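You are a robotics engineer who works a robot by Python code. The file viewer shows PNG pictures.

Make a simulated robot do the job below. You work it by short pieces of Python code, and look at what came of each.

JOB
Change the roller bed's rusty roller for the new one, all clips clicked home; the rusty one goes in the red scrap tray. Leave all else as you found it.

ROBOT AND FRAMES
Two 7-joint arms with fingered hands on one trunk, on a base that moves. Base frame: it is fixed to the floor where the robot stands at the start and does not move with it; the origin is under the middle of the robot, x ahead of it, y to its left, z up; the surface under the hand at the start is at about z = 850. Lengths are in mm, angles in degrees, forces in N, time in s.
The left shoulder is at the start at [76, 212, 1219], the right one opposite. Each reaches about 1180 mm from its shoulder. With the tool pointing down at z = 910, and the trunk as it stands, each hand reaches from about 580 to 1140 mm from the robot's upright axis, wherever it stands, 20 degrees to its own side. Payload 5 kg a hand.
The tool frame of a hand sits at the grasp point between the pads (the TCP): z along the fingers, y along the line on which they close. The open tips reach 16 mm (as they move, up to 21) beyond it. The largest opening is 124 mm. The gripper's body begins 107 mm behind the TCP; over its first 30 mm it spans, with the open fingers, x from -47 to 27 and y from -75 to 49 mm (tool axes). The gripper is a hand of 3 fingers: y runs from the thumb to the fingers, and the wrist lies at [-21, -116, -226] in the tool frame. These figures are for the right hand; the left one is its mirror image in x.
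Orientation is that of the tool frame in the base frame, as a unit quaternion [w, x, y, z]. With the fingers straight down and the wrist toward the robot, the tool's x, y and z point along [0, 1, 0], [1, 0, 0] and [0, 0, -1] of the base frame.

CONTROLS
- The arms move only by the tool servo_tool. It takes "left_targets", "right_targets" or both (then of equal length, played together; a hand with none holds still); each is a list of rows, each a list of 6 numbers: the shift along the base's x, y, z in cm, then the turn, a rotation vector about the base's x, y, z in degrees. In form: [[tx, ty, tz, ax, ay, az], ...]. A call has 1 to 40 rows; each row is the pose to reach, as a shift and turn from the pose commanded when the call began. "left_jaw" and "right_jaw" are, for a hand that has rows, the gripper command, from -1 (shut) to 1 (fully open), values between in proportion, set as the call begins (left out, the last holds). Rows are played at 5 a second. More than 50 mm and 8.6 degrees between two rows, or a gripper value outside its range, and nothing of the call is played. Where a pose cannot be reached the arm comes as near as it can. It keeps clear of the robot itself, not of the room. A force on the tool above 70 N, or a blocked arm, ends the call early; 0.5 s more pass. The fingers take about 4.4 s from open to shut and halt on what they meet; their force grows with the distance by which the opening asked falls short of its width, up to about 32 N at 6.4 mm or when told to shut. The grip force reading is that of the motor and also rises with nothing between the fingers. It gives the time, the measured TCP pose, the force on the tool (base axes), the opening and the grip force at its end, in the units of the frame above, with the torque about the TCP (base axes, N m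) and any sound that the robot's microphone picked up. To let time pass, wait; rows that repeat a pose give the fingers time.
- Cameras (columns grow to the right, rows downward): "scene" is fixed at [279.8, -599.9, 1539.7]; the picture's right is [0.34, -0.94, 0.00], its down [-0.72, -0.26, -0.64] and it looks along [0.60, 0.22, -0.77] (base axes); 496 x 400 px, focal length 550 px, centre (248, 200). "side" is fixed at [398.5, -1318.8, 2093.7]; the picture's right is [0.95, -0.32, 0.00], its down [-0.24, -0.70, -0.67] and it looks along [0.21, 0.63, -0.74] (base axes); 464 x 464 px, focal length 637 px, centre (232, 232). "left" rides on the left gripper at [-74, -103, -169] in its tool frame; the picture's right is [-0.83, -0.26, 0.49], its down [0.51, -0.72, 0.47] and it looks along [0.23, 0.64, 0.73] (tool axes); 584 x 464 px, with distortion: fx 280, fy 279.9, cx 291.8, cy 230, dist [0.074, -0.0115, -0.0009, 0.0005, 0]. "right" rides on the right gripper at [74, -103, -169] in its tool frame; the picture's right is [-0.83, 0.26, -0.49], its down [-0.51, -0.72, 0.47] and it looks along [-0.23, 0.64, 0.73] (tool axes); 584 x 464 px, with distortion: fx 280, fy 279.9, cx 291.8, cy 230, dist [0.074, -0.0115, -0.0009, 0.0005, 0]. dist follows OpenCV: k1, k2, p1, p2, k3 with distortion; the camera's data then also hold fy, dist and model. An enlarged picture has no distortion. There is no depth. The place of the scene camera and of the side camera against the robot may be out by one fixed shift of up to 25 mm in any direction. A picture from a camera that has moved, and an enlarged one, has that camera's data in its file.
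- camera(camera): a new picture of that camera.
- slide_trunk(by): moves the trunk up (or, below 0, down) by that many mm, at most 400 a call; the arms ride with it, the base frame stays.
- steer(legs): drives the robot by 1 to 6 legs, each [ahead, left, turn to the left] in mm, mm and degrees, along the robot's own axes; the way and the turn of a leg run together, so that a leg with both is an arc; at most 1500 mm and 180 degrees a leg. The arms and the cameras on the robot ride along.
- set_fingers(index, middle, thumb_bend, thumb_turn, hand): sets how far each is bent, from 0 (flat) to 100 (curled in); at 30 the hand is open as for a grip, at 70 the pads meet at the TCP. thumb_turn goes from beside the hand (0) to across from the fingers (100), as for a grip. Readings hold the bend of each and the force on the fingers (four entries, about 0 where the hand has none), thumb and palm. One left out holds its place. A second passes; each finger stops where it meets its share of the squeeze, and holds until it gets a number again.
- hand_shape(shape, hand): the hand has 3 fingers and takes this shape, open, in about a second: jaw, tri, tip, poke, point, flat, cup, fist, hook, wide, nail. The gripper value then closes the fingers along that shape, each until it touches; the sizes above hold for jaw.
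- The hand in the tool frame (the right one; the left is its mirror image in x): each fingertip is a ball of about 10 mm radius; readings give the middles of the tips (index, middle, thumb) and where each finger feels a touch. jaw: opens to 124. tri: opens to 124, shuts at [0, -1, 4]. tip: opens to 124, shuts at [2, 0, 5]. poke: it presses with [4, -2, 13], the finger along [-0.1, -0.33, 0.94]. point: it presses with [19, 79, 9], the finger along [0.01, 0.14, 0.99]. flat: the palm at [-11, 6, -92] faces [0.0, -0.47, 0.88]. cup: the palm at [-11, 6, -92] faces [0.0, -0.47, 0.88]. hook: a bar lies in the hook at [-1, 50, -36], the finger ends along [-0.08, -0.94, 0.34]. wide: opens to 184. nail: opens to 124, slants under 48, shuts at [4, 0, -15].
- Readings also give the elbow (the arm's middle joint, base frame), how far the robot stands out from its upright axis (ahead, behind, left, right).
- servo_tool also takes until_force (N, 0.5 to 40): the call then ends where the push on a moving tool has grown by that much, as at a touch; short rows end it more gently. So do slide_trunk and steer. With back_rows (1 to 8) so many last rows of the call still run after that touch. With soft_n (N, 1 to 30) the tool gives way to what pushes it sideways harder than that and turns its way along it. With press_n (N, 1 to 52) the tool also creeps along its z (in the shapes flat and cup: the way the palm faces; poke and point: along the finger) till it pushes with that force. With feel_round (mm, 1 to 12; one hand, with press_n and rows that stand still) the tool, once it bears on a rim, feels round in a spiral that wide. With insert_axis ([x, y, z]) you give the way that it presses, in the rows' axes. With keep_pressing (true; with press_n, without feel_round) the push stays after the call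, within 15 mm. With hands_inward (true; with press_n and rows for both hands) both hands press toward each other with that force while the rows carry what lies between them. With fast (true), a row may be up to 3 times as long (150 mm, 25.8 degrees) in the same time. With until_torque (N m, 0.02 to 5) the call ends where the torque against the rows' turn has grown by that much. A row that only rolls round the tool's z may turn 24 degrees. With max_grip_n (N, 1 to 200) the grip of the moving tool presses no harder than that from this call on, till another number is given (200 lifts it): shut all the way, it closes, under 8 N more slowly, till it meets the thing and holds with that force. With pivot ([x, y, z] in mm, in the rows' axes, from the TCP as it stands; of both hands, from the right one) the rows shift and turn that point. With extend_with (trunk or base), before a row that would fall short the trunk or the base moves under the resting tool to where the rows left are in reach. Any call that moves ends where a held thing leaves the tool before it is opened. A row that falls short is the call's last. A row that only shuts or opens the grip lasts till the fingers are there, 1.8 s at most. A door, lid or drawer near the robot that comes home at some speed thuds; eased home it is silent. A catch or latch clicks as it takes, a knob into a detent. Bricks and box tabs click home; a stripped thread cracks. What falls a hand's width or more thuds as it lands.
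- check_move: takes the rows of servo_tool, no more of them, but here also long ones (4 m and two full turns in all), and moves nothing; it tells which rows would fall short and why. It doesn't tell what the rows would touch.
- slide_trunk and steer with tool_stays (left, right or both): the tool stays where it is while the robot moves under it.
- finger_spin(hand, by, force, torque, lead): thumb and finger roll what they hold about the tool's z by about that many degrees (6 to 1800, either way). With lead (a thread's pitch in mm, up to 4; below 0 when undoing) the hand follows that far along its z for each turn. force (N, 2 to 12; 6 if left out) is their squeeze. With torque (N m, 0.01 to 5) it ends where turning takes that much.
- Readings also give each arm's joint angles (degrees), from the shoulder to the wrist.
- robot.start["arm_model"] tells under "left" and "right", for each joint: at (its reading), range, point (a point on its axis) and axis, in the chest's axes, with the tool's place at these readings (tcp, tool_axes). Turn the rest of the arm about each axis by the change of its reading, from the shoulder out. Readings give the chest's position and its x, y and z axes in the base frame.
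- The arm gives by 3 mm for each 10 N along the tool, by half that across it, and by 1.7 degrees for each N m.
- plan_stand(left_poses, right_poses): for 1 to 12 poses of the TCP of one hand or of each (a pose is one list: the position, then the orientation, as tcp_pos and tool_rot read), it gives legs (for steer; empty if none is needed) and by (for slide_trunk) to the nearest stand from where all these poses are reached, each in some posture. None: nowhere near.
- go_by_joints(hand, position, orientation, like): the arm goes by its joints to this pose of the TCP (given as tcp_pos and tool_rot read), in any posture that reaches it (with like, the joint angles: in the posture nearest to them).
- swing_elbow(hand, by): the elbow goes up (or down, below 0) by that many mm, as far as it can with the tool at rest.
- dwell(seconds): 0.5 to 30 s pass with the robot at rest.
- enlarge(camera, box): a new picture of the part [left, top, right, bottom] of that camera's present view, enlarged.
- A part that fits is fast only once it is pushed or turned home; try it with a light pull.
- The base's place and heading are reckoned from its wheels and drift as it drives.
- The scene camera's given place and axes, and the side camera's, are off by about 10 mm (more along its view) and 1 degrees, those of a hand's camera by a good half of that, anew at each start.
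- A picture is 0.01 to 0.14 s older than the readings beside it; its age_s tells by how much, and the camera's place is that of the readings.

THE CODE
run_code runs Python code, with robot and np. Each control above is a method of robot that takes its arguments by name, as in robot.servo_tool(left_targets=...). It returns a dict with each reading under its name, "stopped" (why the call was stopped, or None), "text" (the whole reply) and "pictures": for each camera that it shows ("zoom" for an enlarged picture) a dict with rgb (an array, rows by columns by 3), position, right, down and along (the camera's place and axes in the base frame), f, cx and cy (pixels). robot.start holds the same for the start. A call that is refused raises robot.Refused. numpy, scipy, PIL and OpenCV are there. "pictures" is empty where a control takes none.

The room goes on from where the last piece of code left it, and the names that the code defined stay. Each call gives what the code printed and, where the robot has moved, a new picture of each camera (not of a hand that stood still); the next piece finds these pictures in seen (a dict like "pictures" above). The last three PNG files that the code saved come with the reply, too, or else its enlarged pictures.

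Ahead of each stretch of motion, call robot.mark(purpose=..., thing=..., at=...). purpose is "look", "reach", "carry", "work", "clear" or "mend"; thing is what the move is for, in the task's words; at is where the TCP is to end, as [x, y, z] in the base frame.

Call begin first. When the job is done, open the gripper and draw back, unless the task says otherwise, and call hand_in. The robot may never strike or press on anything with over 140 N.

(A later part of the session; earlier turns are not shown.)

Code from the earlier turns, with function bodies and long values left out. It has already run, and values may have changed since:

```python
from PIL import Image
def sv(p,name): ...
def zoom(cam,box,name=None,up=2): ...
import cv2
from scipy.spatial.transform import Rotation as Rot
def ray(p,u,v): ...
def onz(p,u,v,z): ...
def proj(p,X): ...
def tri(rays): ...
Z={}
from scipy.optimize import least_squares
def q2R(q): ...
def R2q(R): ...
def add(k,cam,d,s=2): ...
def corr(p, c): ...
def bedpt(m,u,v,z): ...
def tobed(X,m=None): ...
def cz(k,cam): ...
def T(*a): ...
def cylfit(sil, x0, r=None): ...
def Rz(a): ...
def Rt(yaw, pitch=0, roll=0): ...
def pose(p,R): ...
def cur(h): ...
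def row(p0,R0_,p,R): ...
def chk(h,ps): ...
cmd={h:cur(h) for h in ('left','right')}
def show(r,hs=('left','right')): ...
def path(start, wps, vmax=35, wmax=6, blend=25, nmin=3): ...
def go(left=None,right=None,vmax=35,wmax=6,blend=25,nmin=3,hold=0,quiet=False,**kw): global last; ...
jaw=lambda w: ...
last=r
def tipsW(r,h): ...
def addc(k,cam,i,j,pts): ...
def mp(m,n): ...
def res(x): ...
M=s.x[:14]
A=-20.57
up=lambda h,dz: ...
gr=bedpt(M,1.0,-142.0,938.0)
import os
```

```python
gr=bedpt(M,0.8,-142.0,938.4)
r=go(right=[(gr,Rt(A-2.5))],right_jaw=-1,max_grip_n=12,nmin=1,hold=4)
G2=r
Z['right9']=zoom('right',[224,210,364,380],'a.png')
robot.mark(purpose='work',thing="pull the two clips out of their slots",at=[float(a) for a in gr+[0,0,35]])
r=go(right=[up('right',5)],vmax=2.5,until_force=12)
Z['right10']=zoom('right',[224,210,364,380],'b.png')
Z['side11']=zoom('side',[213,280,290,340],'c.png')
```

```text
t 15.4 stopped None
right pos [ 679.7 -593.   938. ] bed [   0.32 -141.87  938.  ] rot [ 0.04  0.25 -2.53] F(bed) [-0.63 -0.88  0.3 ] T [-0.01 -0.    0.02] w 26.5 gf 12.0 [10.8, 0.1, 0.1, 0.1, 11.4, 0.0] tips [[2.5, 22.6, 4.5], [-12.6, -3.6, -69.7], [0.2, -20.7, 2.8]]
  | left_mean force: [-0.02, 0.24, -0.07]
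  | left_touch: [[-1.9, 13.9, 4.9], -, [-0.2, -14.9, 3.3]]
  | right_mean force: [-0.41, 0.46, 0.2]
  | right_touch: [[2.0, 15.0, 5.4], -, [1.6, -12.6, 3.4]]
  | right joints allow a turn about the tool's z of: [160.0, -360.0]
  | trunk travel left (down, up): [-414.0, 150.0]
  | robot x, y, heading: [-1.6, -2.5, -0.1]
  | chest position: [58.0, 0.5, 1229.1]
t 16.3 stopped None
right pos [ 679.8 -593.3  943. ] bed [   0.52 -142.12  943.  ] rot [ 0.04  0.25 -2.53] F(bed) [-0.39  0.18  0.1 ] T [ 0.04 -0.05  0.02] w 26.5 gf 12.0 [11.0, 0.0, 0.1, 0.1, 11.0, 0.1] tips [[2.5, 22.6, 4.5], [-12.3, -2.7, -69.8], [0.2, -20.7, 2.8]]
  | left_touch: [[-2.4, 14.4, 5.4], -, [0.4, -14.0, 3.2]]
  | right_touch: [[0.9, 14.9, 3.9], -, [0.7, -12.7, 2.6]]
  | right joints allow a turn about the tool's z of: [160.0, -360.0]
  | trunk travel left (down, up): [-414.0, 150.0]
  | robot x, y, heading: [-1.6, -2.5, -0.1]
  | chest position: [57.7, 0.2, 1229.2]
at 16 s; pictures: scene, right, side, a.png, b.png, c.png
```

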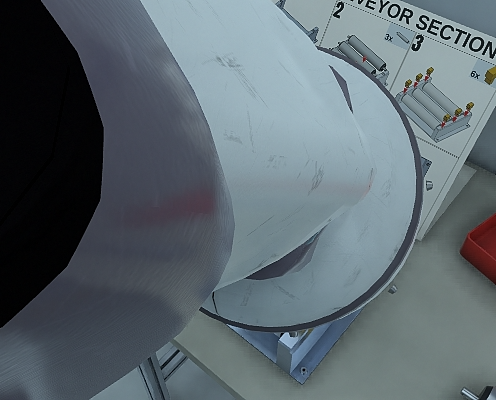

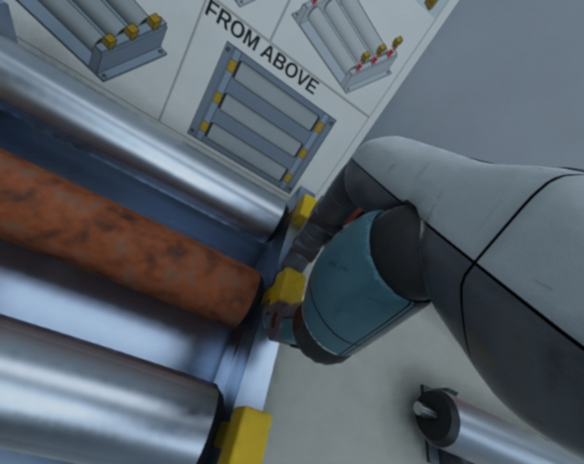

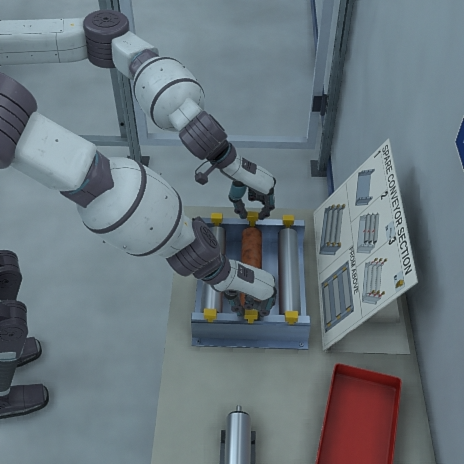

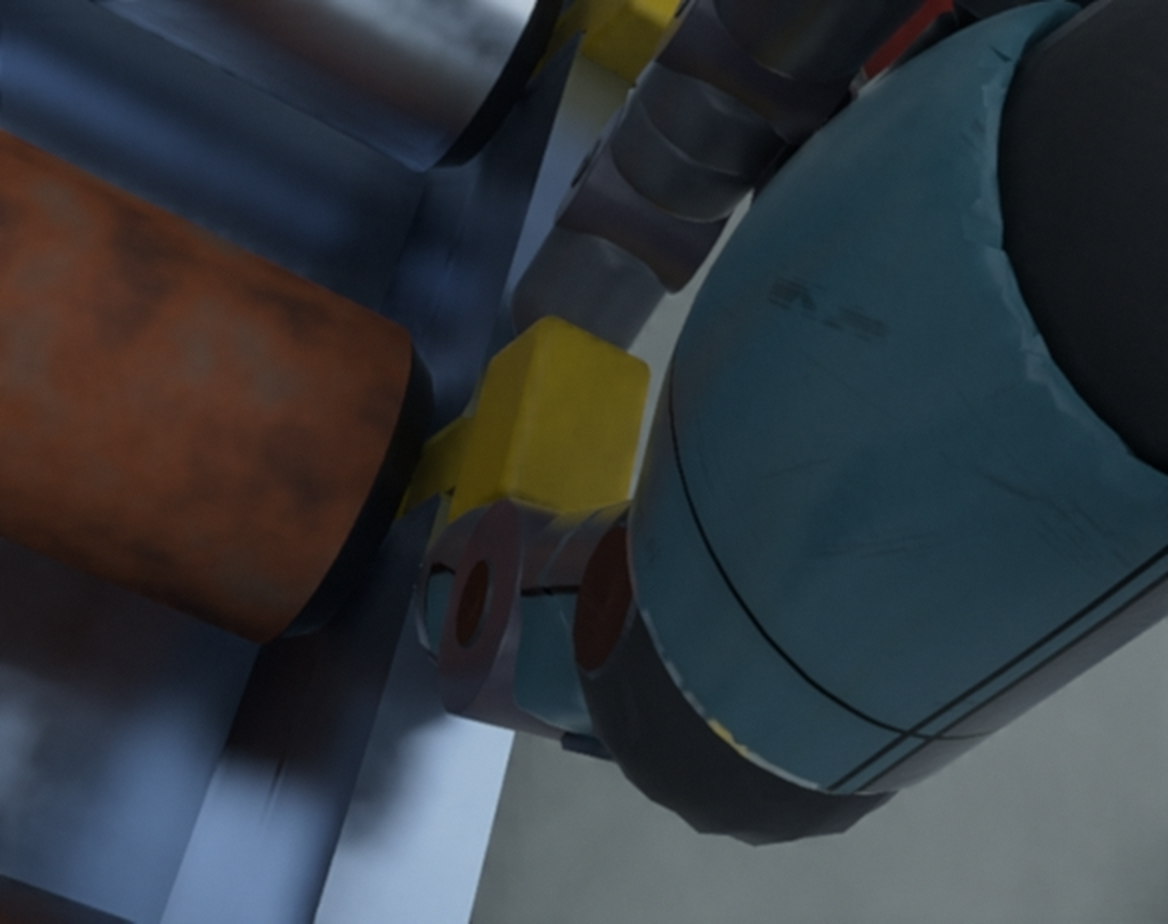

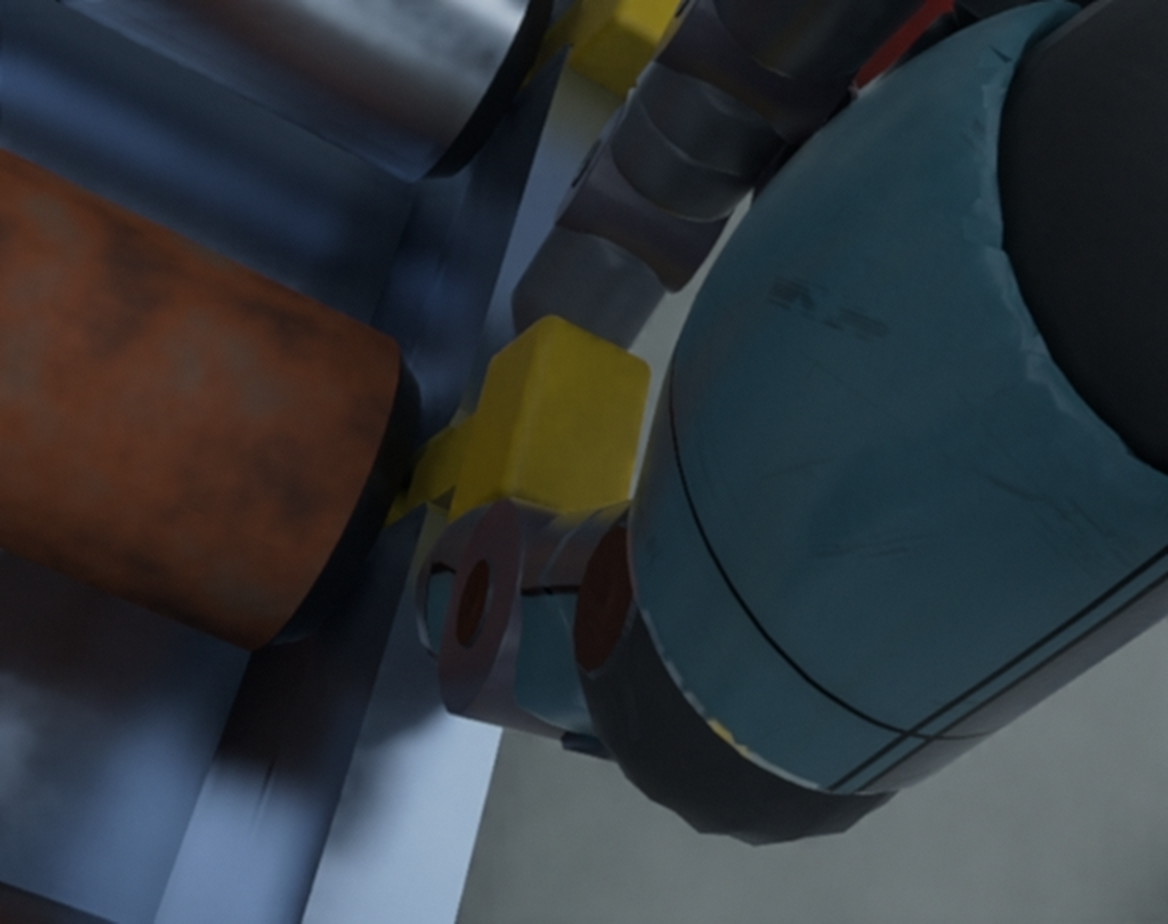

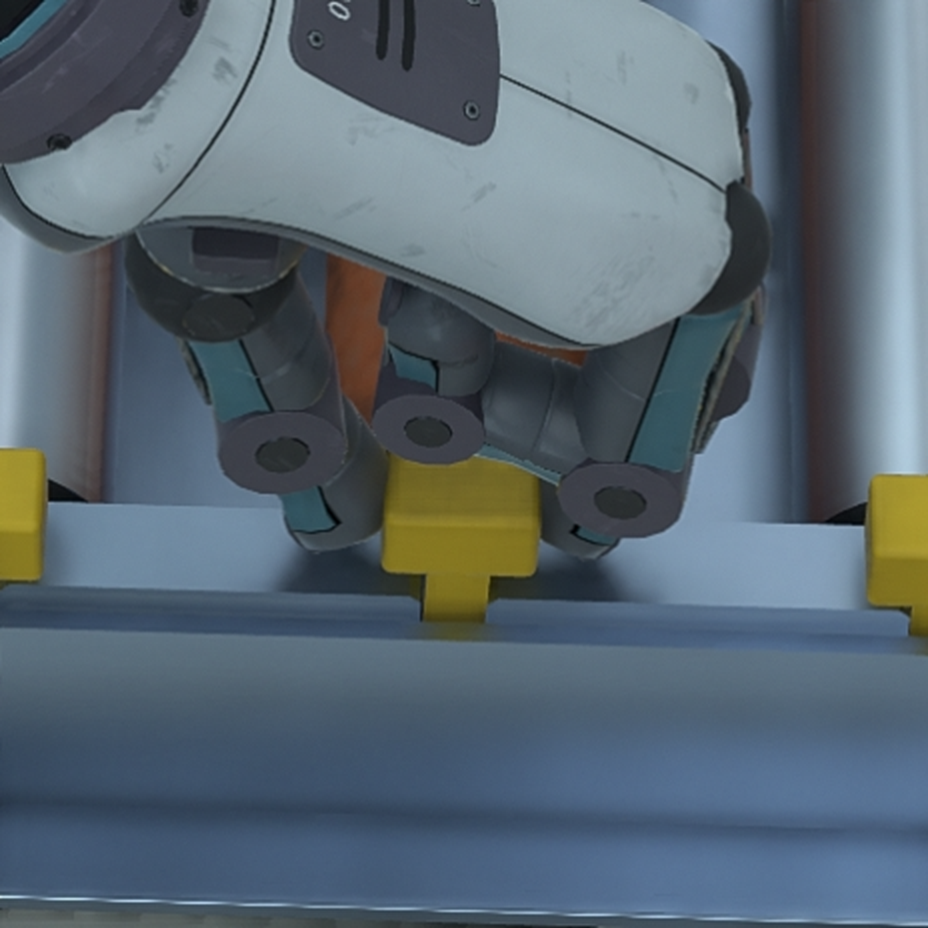

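```python
wl=bedpt(M,0,245,990)
robot.mark(purpose='carry',thing="the two clips, out and aside",at=[float(a) for a in bedpt(M,0,-175,978)])
r=go(left=[up('left',22)],right=[up('right',24)],vmax=7,max_grip_n=12,quiet=True)
print(r['stopped'])
if r['stopped'] is None:
    r=go(left=[up('left',15),(wl,Rt(A))],right=[up('right',11),(bedpt(M,-10,-215,975),Rt(A-2.5))],vmax=25)
Z['right11']=zoom('right',[224,230,344,350],'a.png')
Z['left8']=zoom('left',[240,230,360,350],'b.png')
Z['side12']=zoom('side',[210,300,287,370],'c.png')
```

```text
None
t 20.0 stopped None
left pos [ 816.2 -229.1  991.5] bed [  0.11 246.79 991.5 ] rot [-0.2  -0.28 -0.05] F(bed) [-1.1   0.66  0.  ] T [-0.04  0.03 -0.02] w 24.1 gf 11.8 [9.8, 0.0, 0.0, 0.0, 9.7, 0.0] tips [[-2.2, 21.5, 4.6], [13.1, -4.0, -71.1], [-1.5, -21.8, 3.3]]
right pos [ 644.2 -659.6  974.6] bed [  -9.49 -216.7   974.6 ] rot [ 0.29  0.22 -2.43] F(bed) [ 0.28 -0.75  0.2 ] T [ 0.01 -0.04  0.01] w 25.4 gf 12.2 [10.5, 0.1, 0.1, 0.0, 10.6, 0.0] tips [[2.5, 22.6, 4.5], [-12.4, -1.8, -71.4], [1.1, -20.7, 2.4]]
  | left_touch: [[-2.5, 13.6, 4.9], -, [-0.4, -14.0, 2.9]]
  | right_touch: [[2.9, 15.7, 5.3], -, [1.1, -13.3, 3.4]]
  | left joints allow a turn about the tool's z of: [110.0, -110.0]
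  | right joints allow a turn about the tool's z of: [170.0, 0.0]
  | trunk travel left (down, up): [-414.0, 150.0]
  | robot x, y, heading: [-1.6, -2.5, -0.1]
  | chest position: [58.8, -0.3, 1228.9]
at 20 s; pictures: scene, right, left, side, a.png, b.png, c.png
```

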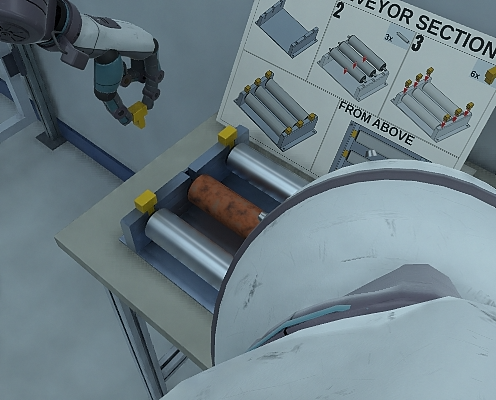

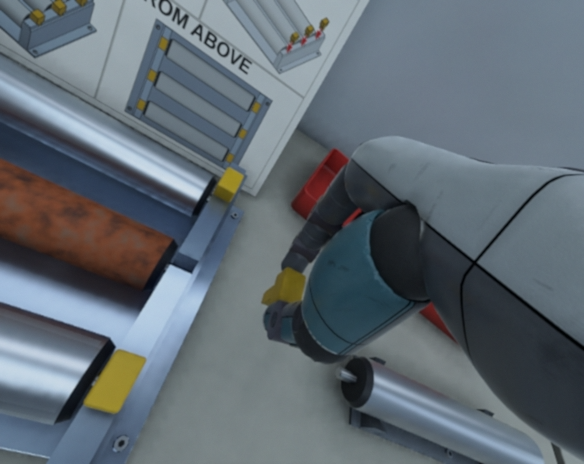

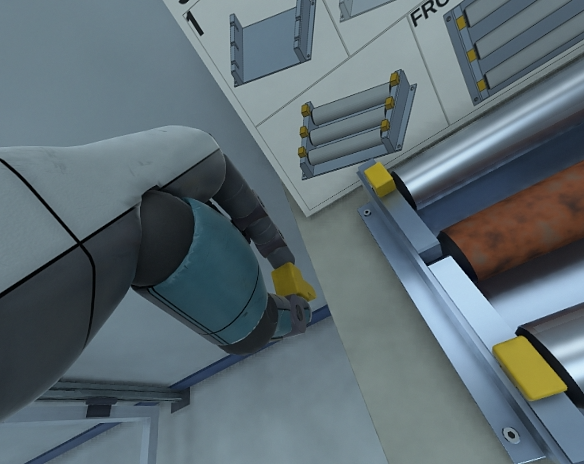

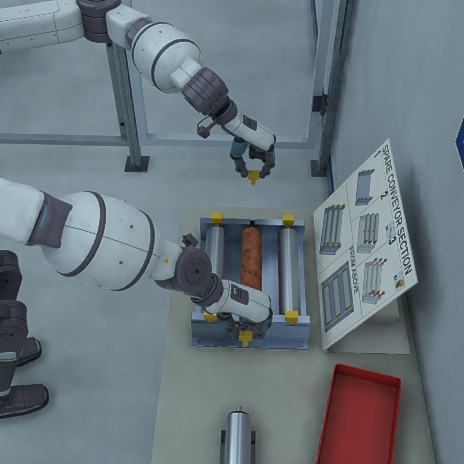

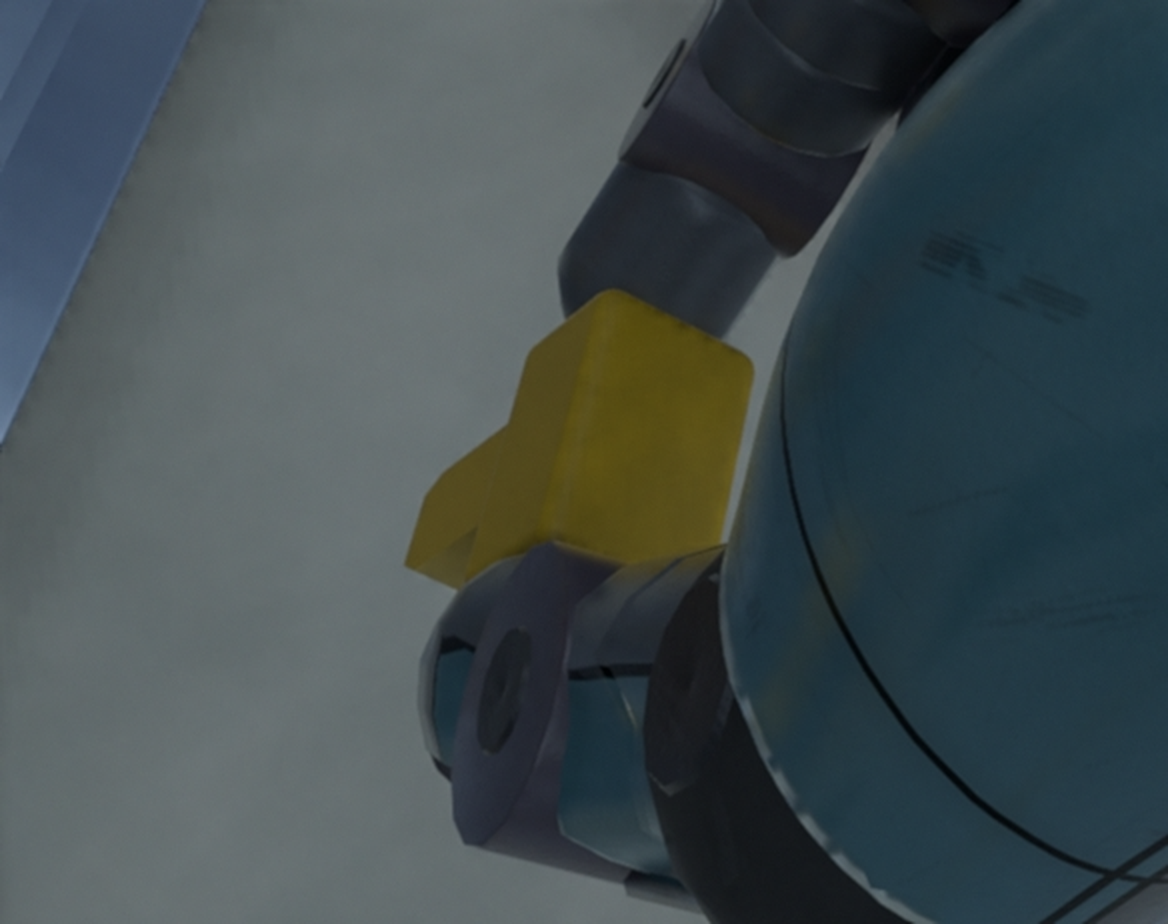

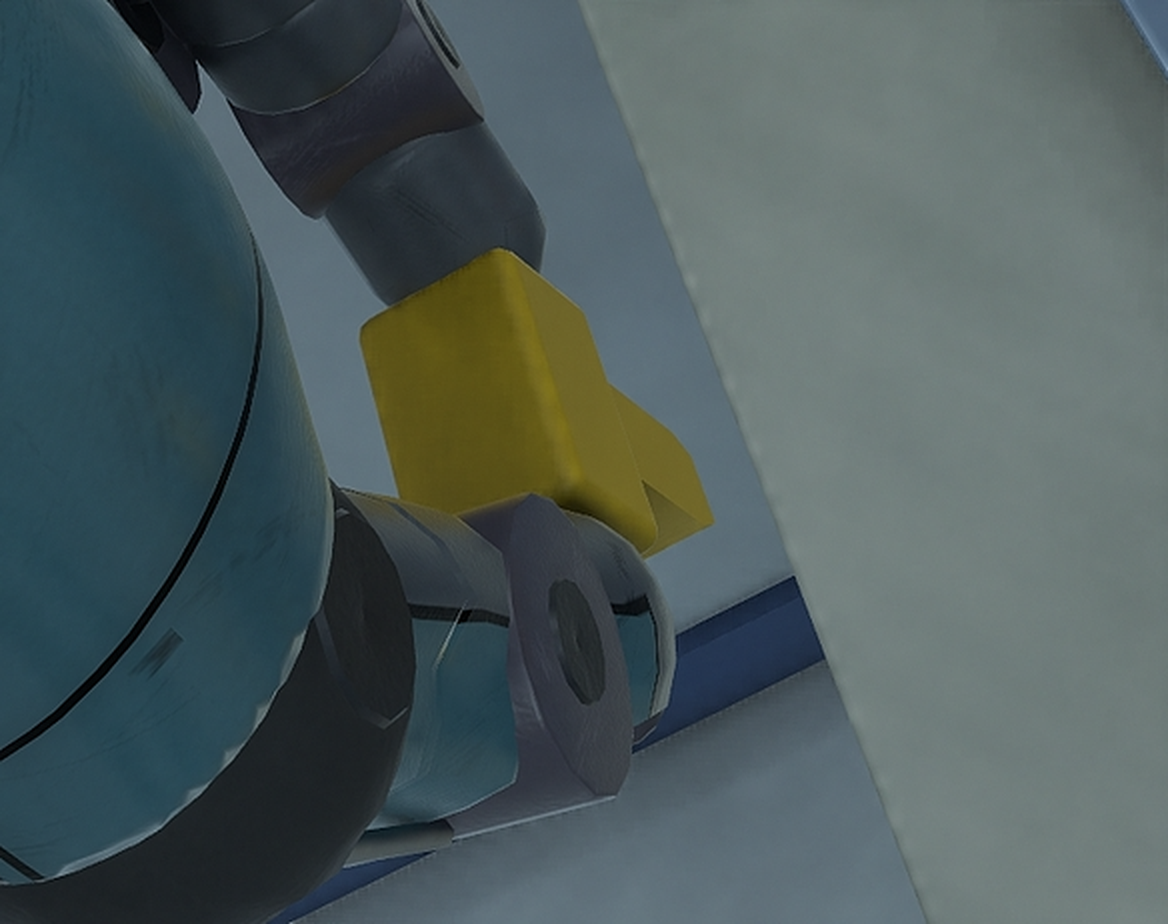

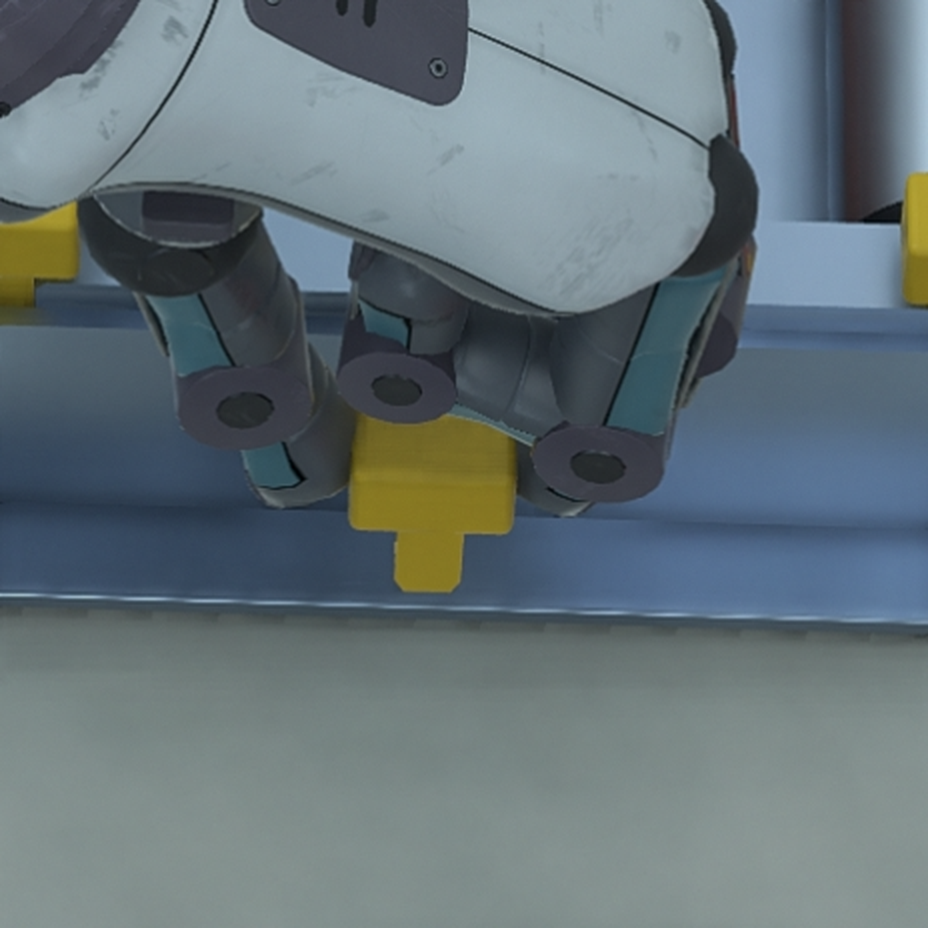

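```python
H2=last
Z['side13']=zoom('side',[215,135,292,212])
Z['sc4']=zoom('scene',[100,80,180,146])
def ycontour(z,X,rad=32):
    im=z['rgb'].astype(np.float32); im=cv2.GaussianBlur(im,(0,0),0.7)
    y=((im[...,0]+im[...,1])/2-im[...,2])/((im[...,0]+im[...,1])/2+im[...,2]+8)
    g=im[...,1]/(im[...,0]+1)
    y=np.where(g>0.74,y,np.minimum(y,0.0))
    yy=cv2.resize(y,None,fx=4,fy=4,interpolation=cv2.INTER_LINEAR)
    m=(yy>0.33).astype(np.uint8); m=cv2.morphologyEx(m,cv2.MORPH_OPEN,np.ones((5,5),np.uint8))
    cs,_=cv2.findContours(m,cv2.RETR_EXTERNAL,cv2.CHAIN_APPROX_NONE)
    c0=proj(z,X)[0]*4
    cs=[c for c in cs if cv2.contourArea(c)>2000]
    c=max(cs,key=lambda c:cv2.pointPolygonTest(c,(float(c0[0]),float(c0[1])),True))[:,0]
    c=c[::max(1,len(c)//150)]
    return (c+0.5)/4
sph=np.array([[a,b,c] for a in np.linspace(0,1,4) for b in np.linspace(0,1,4) for c in np.linspace(0,1,4) if max(a,b,c)==1]); sph/=np.linalg.norm(sph,axis=1)[:,None]
def clipmodel(d):
    hu,hv,hh,tw,tl,tb,tc,rr=d
    head=np.concatenate([(np.array([hu-rr,hv-rr,hh/2-rr])+sph*rr)*[a,b,c]+[0,0,-hh/2] for a in (1,-1) for b in (1,-1) for c in (1,-1)])
    ton=np.array([[a*w,b*hv,z] for a in (1,-1) for b in (1,-1) for w,z in ((tw,-hh+1),(tw,-hh-tl+tc),(tb,-hh-tl))])
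    return head,ton
def sd(poly,pts):
    h=cv2.convexHull(poly.astype(np.float32),returnPoints=False)[:,0]; P=poly[h]; Q=np.roll(P,-1,0); E=Q-P
    t=np.clip(((pts[:,None]-P)*E).sum(2)/((E*E).sum(1)+1e-9),0,1); D=np.linalg.norm(pts[:,None]-P-t[...,None]*E,axis=2).min(1)
    cr=E[None,:,0]*(pts[:,None,1]-P[None,:,1])-E[None,:,1]*(pts[:,None,0]-P[None,:,0]); ins=(cr>=0).all(1)|(cr<=0).all(1)
    return np.where(ins,-D,D)
def clipW(x,d):
    R=Rz(A)@Rot.from_rotvec(np.radians(x[3:6])).as_matrix(); p=bedpt(M,*x[:3])
    return [q@R.T+p for q in clipmodel(d)]
CD=np.array([14,8.8,16,5.7,20,4.2,3,1.5])
def clipfit(keys,x0,dims=False,out='a.png',sh=1.0):
    Ps=[cz(k,c) for k,c in keys]; Cs=[ycontour(p,bedpt(M,x0[0],x0[1],x0[2]-5)) for p in Ps]
    n=len(keys)
    def f(x):
        d=x[6:14] if dims else CD
        hd,tn=clipW(x,d); r=[]
        for i,(p,c) in enumerate(zip(Ps,Cs)):
            sc=np.linalg.norm(hd[0]-p['position'])/p['f']
            o=x[14+2*i:16+2*i]
            cc=c+o/sc
            r+=list(np.minimum(sd(proj(p,hd),cc),sd(proj(p,tn),cc))*sc)
        return np.array(r)
    x=np.r_[x0,CD,np.zeros(2*n)]
    for fs in (1.5,0.6,0.25,0.12):
        def g(x):
            r=f(x); r=np.sign(r)*np.sqrt(np.log1p((r/fs)**2))
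            pri=np.r_[(x[6:14]-CD)/1.5,x[14:16]/0.02,x[16:]/sh,(x[3:6]-x0[3:6])/10]
            return np.r_[r,pri]
        x=least_squares(g,x,diff_step=None,x_scale=1).x
    hd,tn=clipW(x,x[6:14] if dims else CD); ims=[]
    for i,(p,c) in enumerate(zip(Ps,Cs)):
        sc=np.linalg.norm(hd[0]-p['position'])/p['f']; o=x[14+2*i:16+2*i]/sc
        ce=proj(p,hd).mean(0); w=34/sc*1.15; k=500/(2*w)
        Mx=np.array([[k,0,250-k*(ce[0]-0.5)],[0,k,250-k*(ce[1]-0.5)]]); im=cv2.warpAffine(np.clip(p['rgb']*1.4,0,255).astype(np.uint8),Mx,(500,500),flags=cv2.INTER_CUBIC)
        for q in (hd,tn):
            pp=(proj(p,q)-o-ce)*k+250; cv2.polylines(im,[cv2.convexHull(np.round(pp).astype(np.int32))],True,(255,0,0),1)
        ims.append(im)
    if out: Image.fromarray(np.hstack(ims)).save(out)
    print('clip pose',x[:6],'dims',x[6:14] if dims else '','view shifts',x[14:],'inl',(np.abs(f(x))<0.25).mean())
    return x
xl=clipfit([('left8','left'),('side13','side'),('sc4','scene')],np.array([0,246,993,0,0,0.]),dims=True,out='a.png')
CD=xl[6:14]
xr=clipfit([('right11','right'),('side12','side')],np.array([-9,-216,977,0,0,0.]),out='b.png')
os.remove('c.png')
```

```text
clip pose [ -1.26 243.85 992.6    1.32   0.96   0.6 ] dims [13.32  8.52 16.42  5.01 19.4   3.61  2.85  1.43] view shifts [ 0.   -0.   -1.67 -1.1  -1.23  0.67] inl 0.689873417721519
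clip pose [  -8.38 -214.59  979.35   -0.92    1.58    0.72] dims  view shifts [-0.   -0.    0.86 -0.84] inl 0.5481927710843374
at 20 s; pictures: a.png, b.png
```

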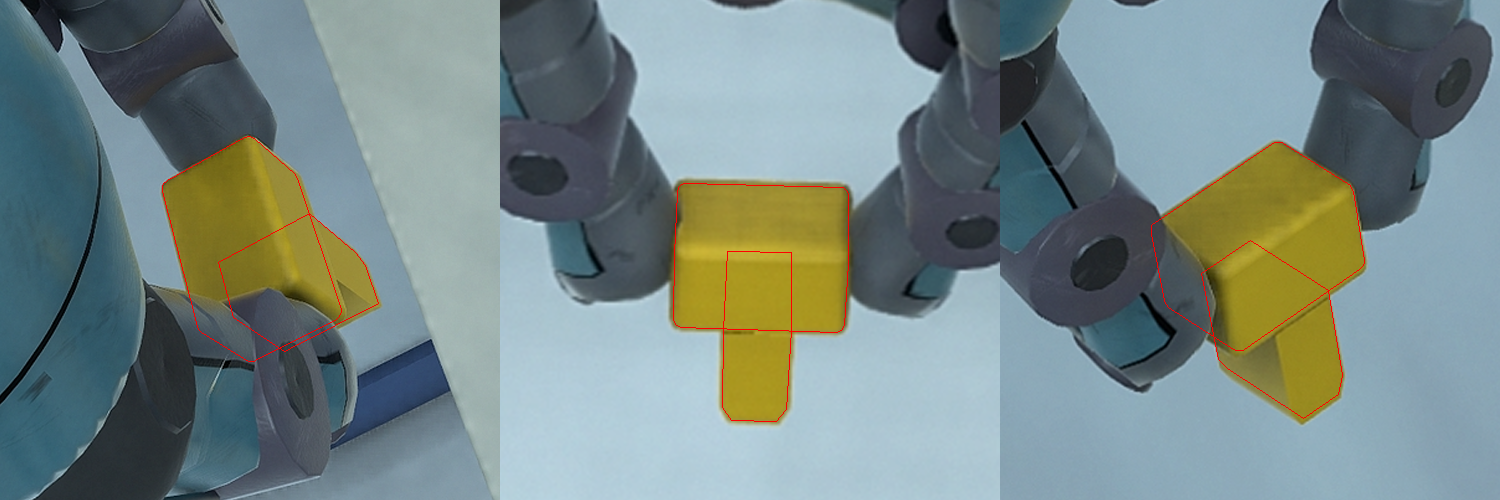

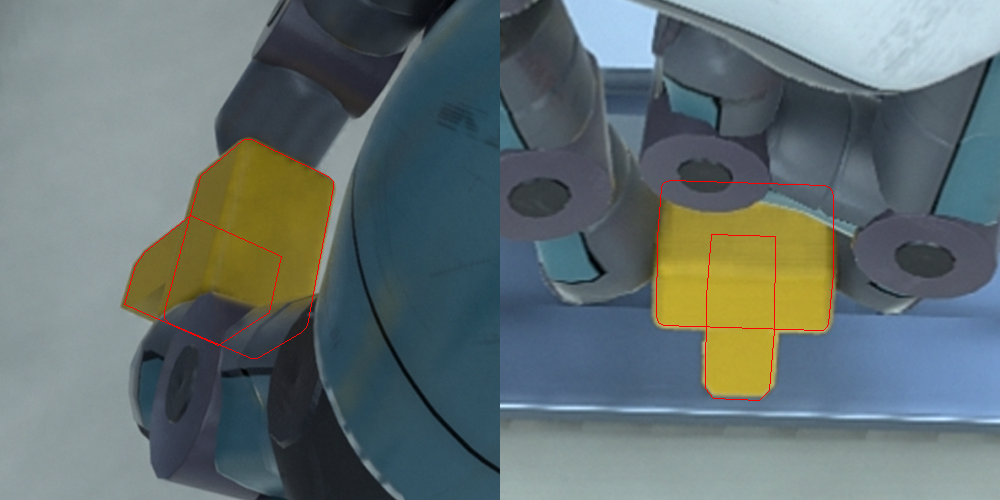

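```python
def bedrot(rv): return Rz(A)@Rot.from_rotvec(np.radians(rv)).as_matrix()@Rz(-A)
Rset=bedrot([0.6,-1.7,0])@Rt(A-2.5)
ps=bedpt(M,-15,-245,883)
robot.mark(purpose='carry',thing="the right clip, to stand on the table meanwhile",at=[float(a) for a in ps])
r=go(right=[(ps+[0,0,40],Rset),(ps+[0,0,8],Rset)],vmax=22,max_grip_n=6)
r=go(right=[(ps+[0,0,-5],Rset)],vmax=1.2,until_force=2)
print(r['right_joint angles'])
Z['right12']=zoom('right',[224,230,344,350])
Z['side14']=zoom('side',[205,325,282,400],'a.png')
xr=clipfit([('right12','right'),('side14','side')],np.r_[tobed(r['right_tcp_pos'])+[1,2,4],0,0,0.],out='b.png')
```

```text
t 22.0 stopped None
right pos [ 629.4 -684.9  890. ] bed [ -14.45 -245.59  890.  ] rot [ 0.29 -1.59 -2.27] F(bed) [-0.43 -0.27 -0.2 ] T [ 0.   -0.01  0.04] w 24.3 gf 5.6 [5.0, 0.0, 0.0, 0.0, 5.0, 0.1] tips [[3.1, 23.5, 4.5], [-12.4, -1.8, -71.4], [1.1, -20.7, 2.4]]
  | left_touch: [[-1.6, 13.8, 4.9], -, [0.3, -13.7, 2.9]]
  | right_touch: [[1.0, 15.5, 5.2], -, [1.7, -12.8, 3.9]]
  | right joints allow a turn about the tool's z of: [170.0, -360.0]
  | trunk travel left (down, up): [-414.0, 150.0]
  | robot x, y, heading: [-1.6, -2.5, -0.1]
  | chest position: [59.2, -0.7, 1229.0]
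t 24.3 stopped stopped in row 9 (right hand): the force on the tool changed by as much as was asked; the commanded pose now lies on the row's line, as far along as the tool got
right pos [ 629.1 -684.9  885.1] bed [ -14.73 -245.69  885.1 ] rot [ 0.38 -1.66 -2.43] F(bed) [-0.29  0.21  0.8 ] T [ 0.02 -0.02  0.  ] w 25.1 gf 6.0 [5.3, 0.0, 0.1, 0.0, 5.3, 0.1] tips [[3.1, 23.5, 4.5], [-12.4, -1.8, -71.4], [1.1, -20.7, 2.4]]
  | left_touch: [[-1.5, 14.4, 4.2], -, [0.6, -14.3, 3.4]]
  | right_touch: [[0.9, 15.2, 5.2], -, [0.8, -13.2, 3.8]]
  | right joints allow a turn about the tool's z of: [170.0, -360.0]
  | trunk travel left (down, up): [-414.0, 149.0]
  | robot x, y, heading: [-1.6, -2.5, -0.1]
  | chest position: [59.1, -0.6, 1229.0]
  | stopped in row 9 (right hand): the force on the tool changed by as much as was asked; the commanded pose now lies on the row's line, as far along as the tool got
[11.5, 114.0, -20.1, 102.8, 58.5, -21.7, 71.5]
clip pose [ -13.63 -243.8   888.8    -2.99   -0.77   -1.56] dims  view shifts [0.   0.   0.96 0.01] inl 0.4728434504792332
at 24 s; pictures: scene, right, side, a.png, b.png
```

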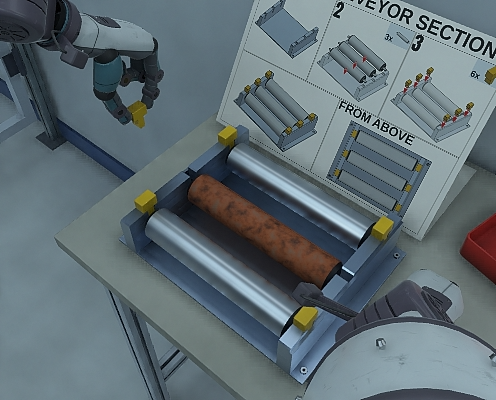

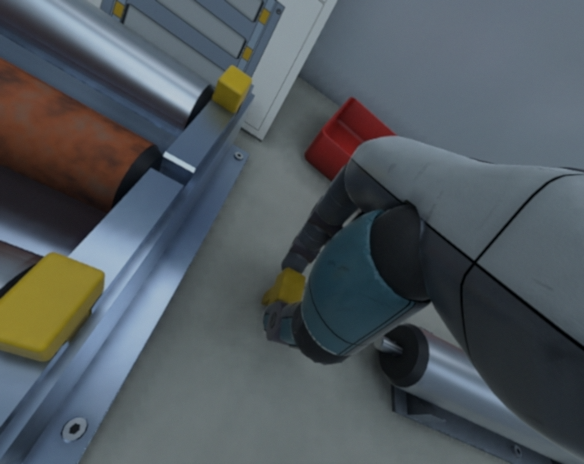

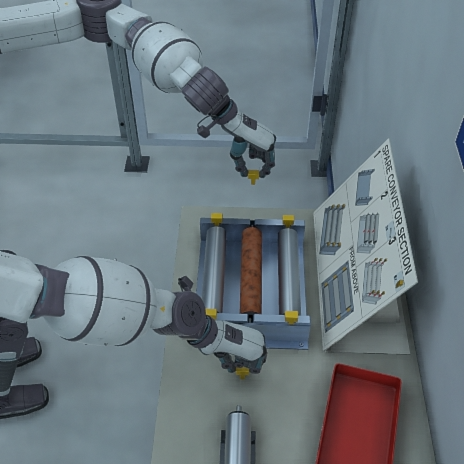

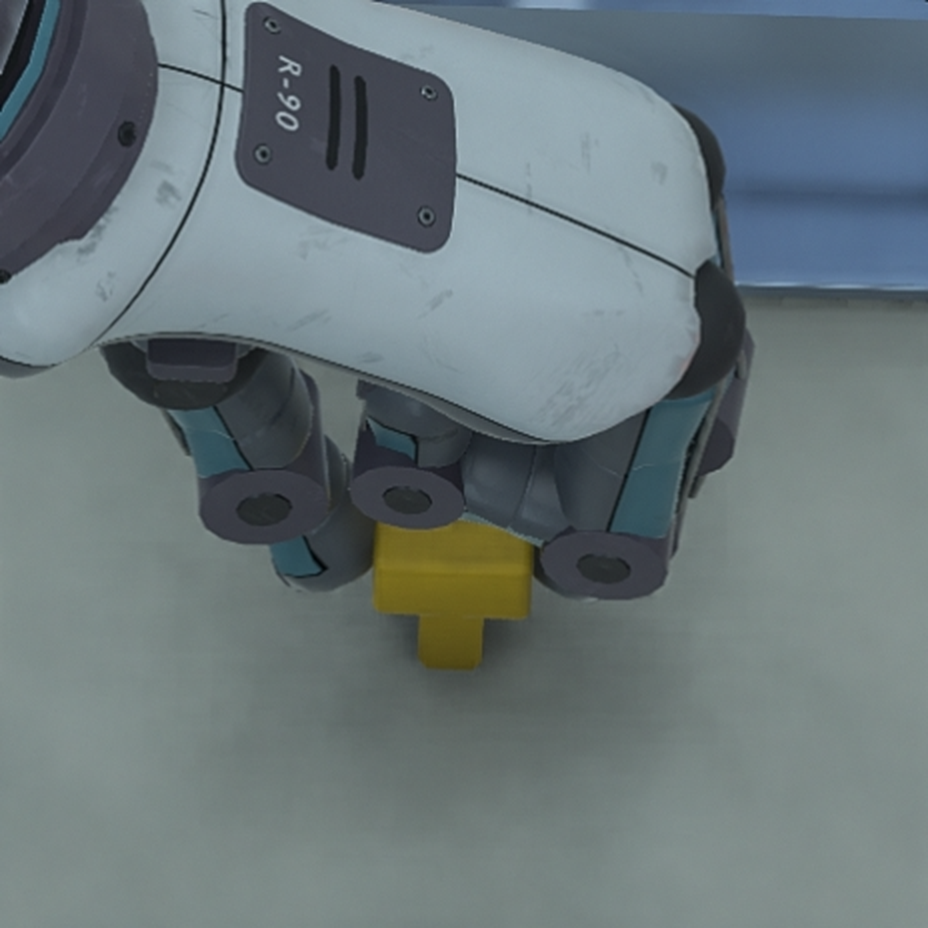

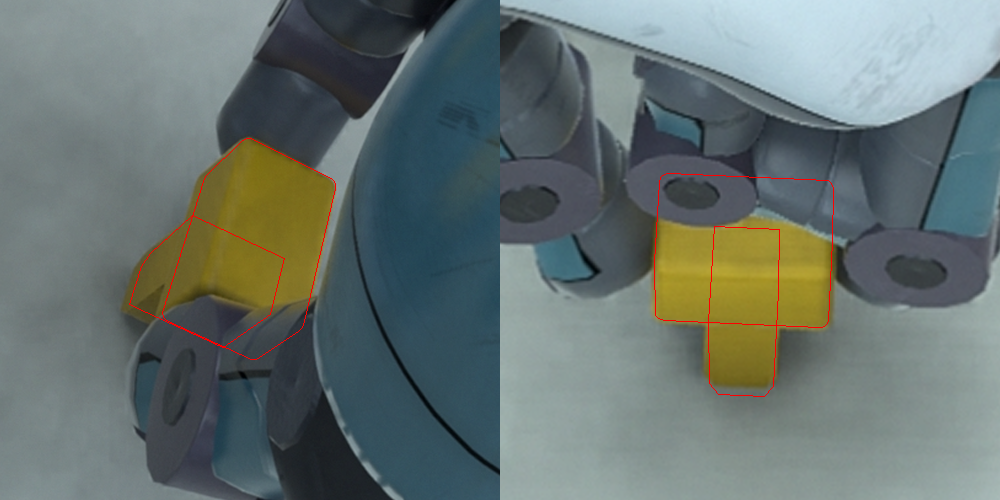

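```python
SET=last; pset=cur('right')
robot.mark(purpose='clear',thing="the right clip, standing on the table",at=[float(a) for a in pset[0]+[0,0,70]])
r=go(right=[cmd['right']],right_jaw=jaw(48),nmin=1,quiet=True)
r=go(right=[up('right',35),(bedpt(M,-10,-232,958),Rt(A))],vmax=22,right_jaw=jaw(80))
Z['side15']=zoom('side',[205,325,282,400],'a.png')
Z['right13']=zoom('right',[210,250,330,370],'b.png')
```

```text
t 27.8 stopped None
right pos [ 637.9 -674.6  958.3] bed [ -10.11 -232.96  958.3 ] rot [-0.07 -0.09 -0.11] F(bed) [ 0.57 -0.11  0.3 ] T [-0.01 -0.   -0.02] w 79.4 gf 0.1 [0.0, 0.1, 0.0, 0.0, 0.1, 0.0] tips [[-0.1, 48.9, 4.6], [-11.7, -4.0, -56.8], [0.4, -51.1, 4.4]]
  | left_touch: [[-2.5, 14.5, 5.3], -, [-0.3, -14.3, 3.0]]
  | right joints allow a turn about the tool's z of: [180.0, 0.0]
  | trunk travel left (down, up): [-414.0, 149.0]
  | robot x, y, heading: [-1.6, -2.6, -0.1]
  | chest position: [58.7, -1.1, 1229.3]
at 28 s; pictures: scene, right, side, a.png, b.png
```

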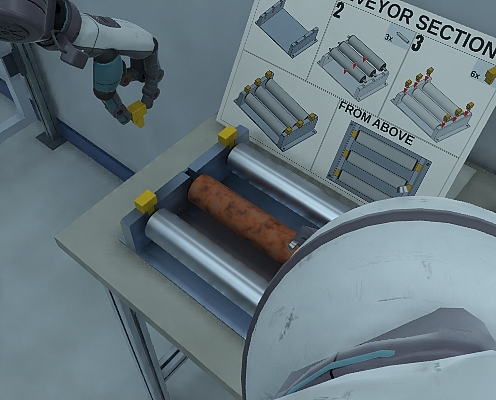

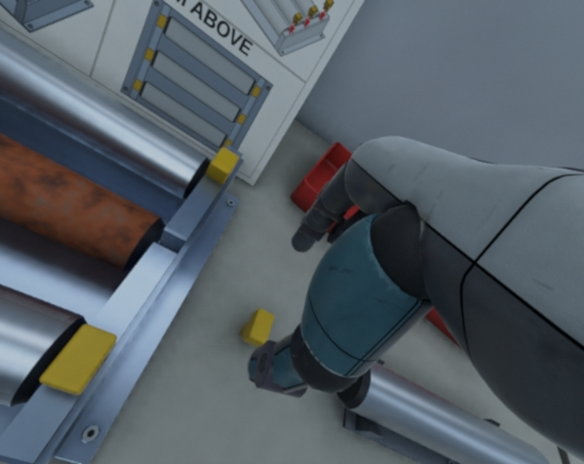

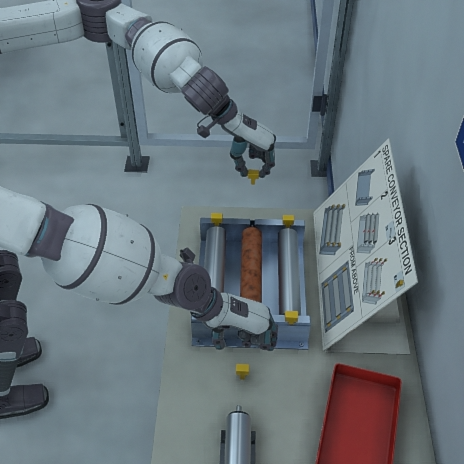

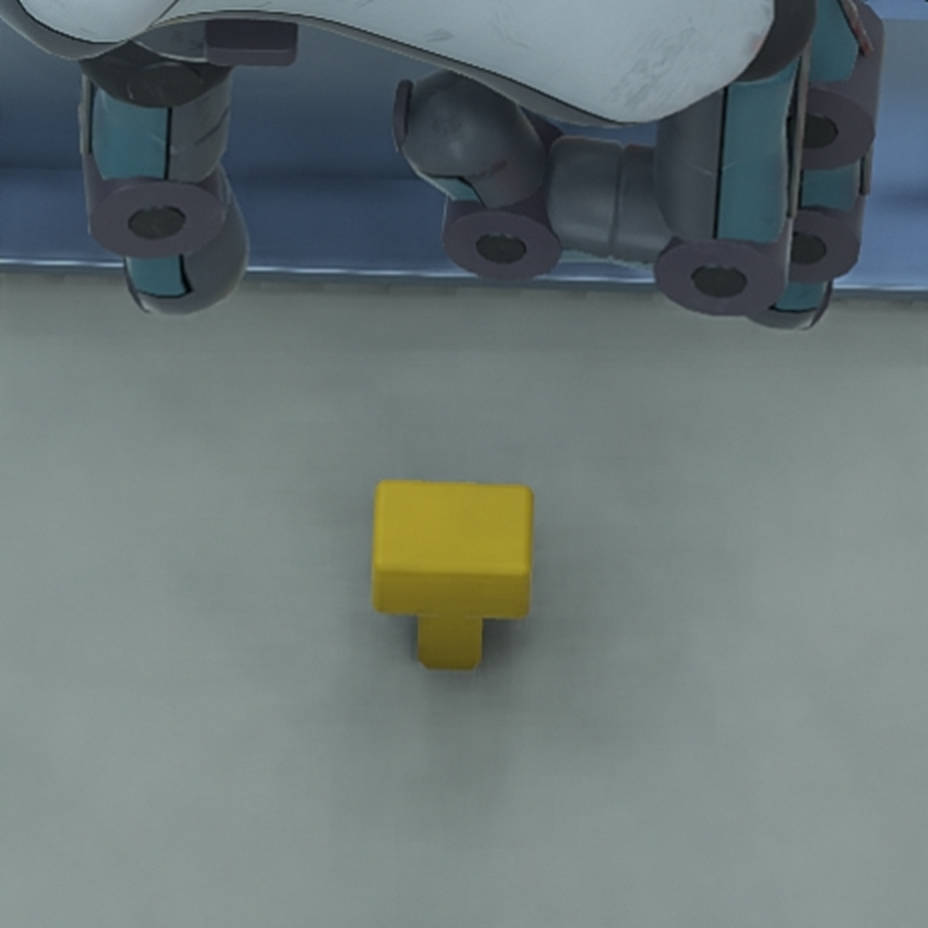

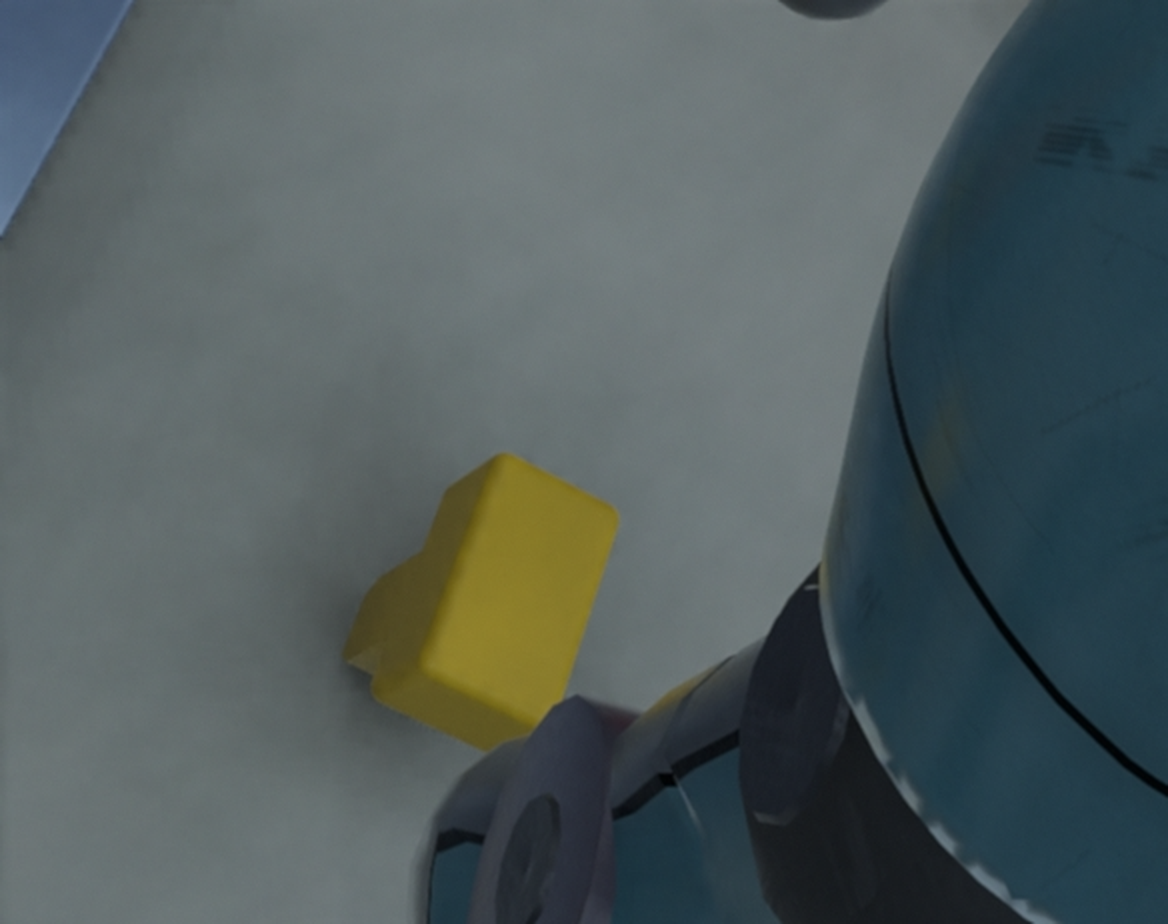

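```python
Z['slotL']=zoom('left',[390,205,510,325])
Z['slotR']=zoom('right',[110,180,230,300])
g=bedpt(M,0.5,0,900)
robot.mark(purpose='reach',thing="the rusty roller",at=[float(a) for a in g])
r=robot.hand_shape(shape='tri',hand='right'); last=r; print(r['right_fingertips'])
r=go(right=[(bedpt(M,-6,-180,975),Rt(A)),(bedpt(M,0.5,0,978),Rt(A)),(bedpt(M,0.5,0,942),Rt(A))],right_jaw=jaw(63),max_grip_n=200,vmax=30,blend=35)
Z['side16']=zoom('side',[195,215,315,335],'a.png')
Z['right14']=zoom('right',[150,200,390,400],'b.png')
```

```text
[[11.9, 70.0, 4.6], [-12.6, 64.2, 6.5], [1.2, -72.0, 2.5]]
t 31.6 stopped None
right pos [ 728.5 -460.4  942.2] bed [ -0.63  -0.58 942.2 ] rot [ 0.07  0.09 -0.11] F(bed) [-0.74  0.26 -0.7 ] T [-0.01  0.01  0.  ] w 62.7 gf 0.0 [0.1, 0.1, 0.0, 0.0, 0.0, 0.1] tips [[11.8, 41.2, 5.3], [-12.4, 41.5, 3.8], [0.1, -43.2, 3.9]]
  | left_touch: [[-2.0, 13.1, 5.7], -, [-0.3, -13.9, 3.1]]
  | right joints allow a turn about the tool's z of: [130.0, -30.0]
  | trunk travel left (down, up): [-414.0, 149.0]
  | robot x, y, heading: [-1.6, -2.5, -0.1]
  | chest position: [59.1, -0.8, 1228.8]
at 32 s; pictures: scene, right, side, a.png, b.png
```

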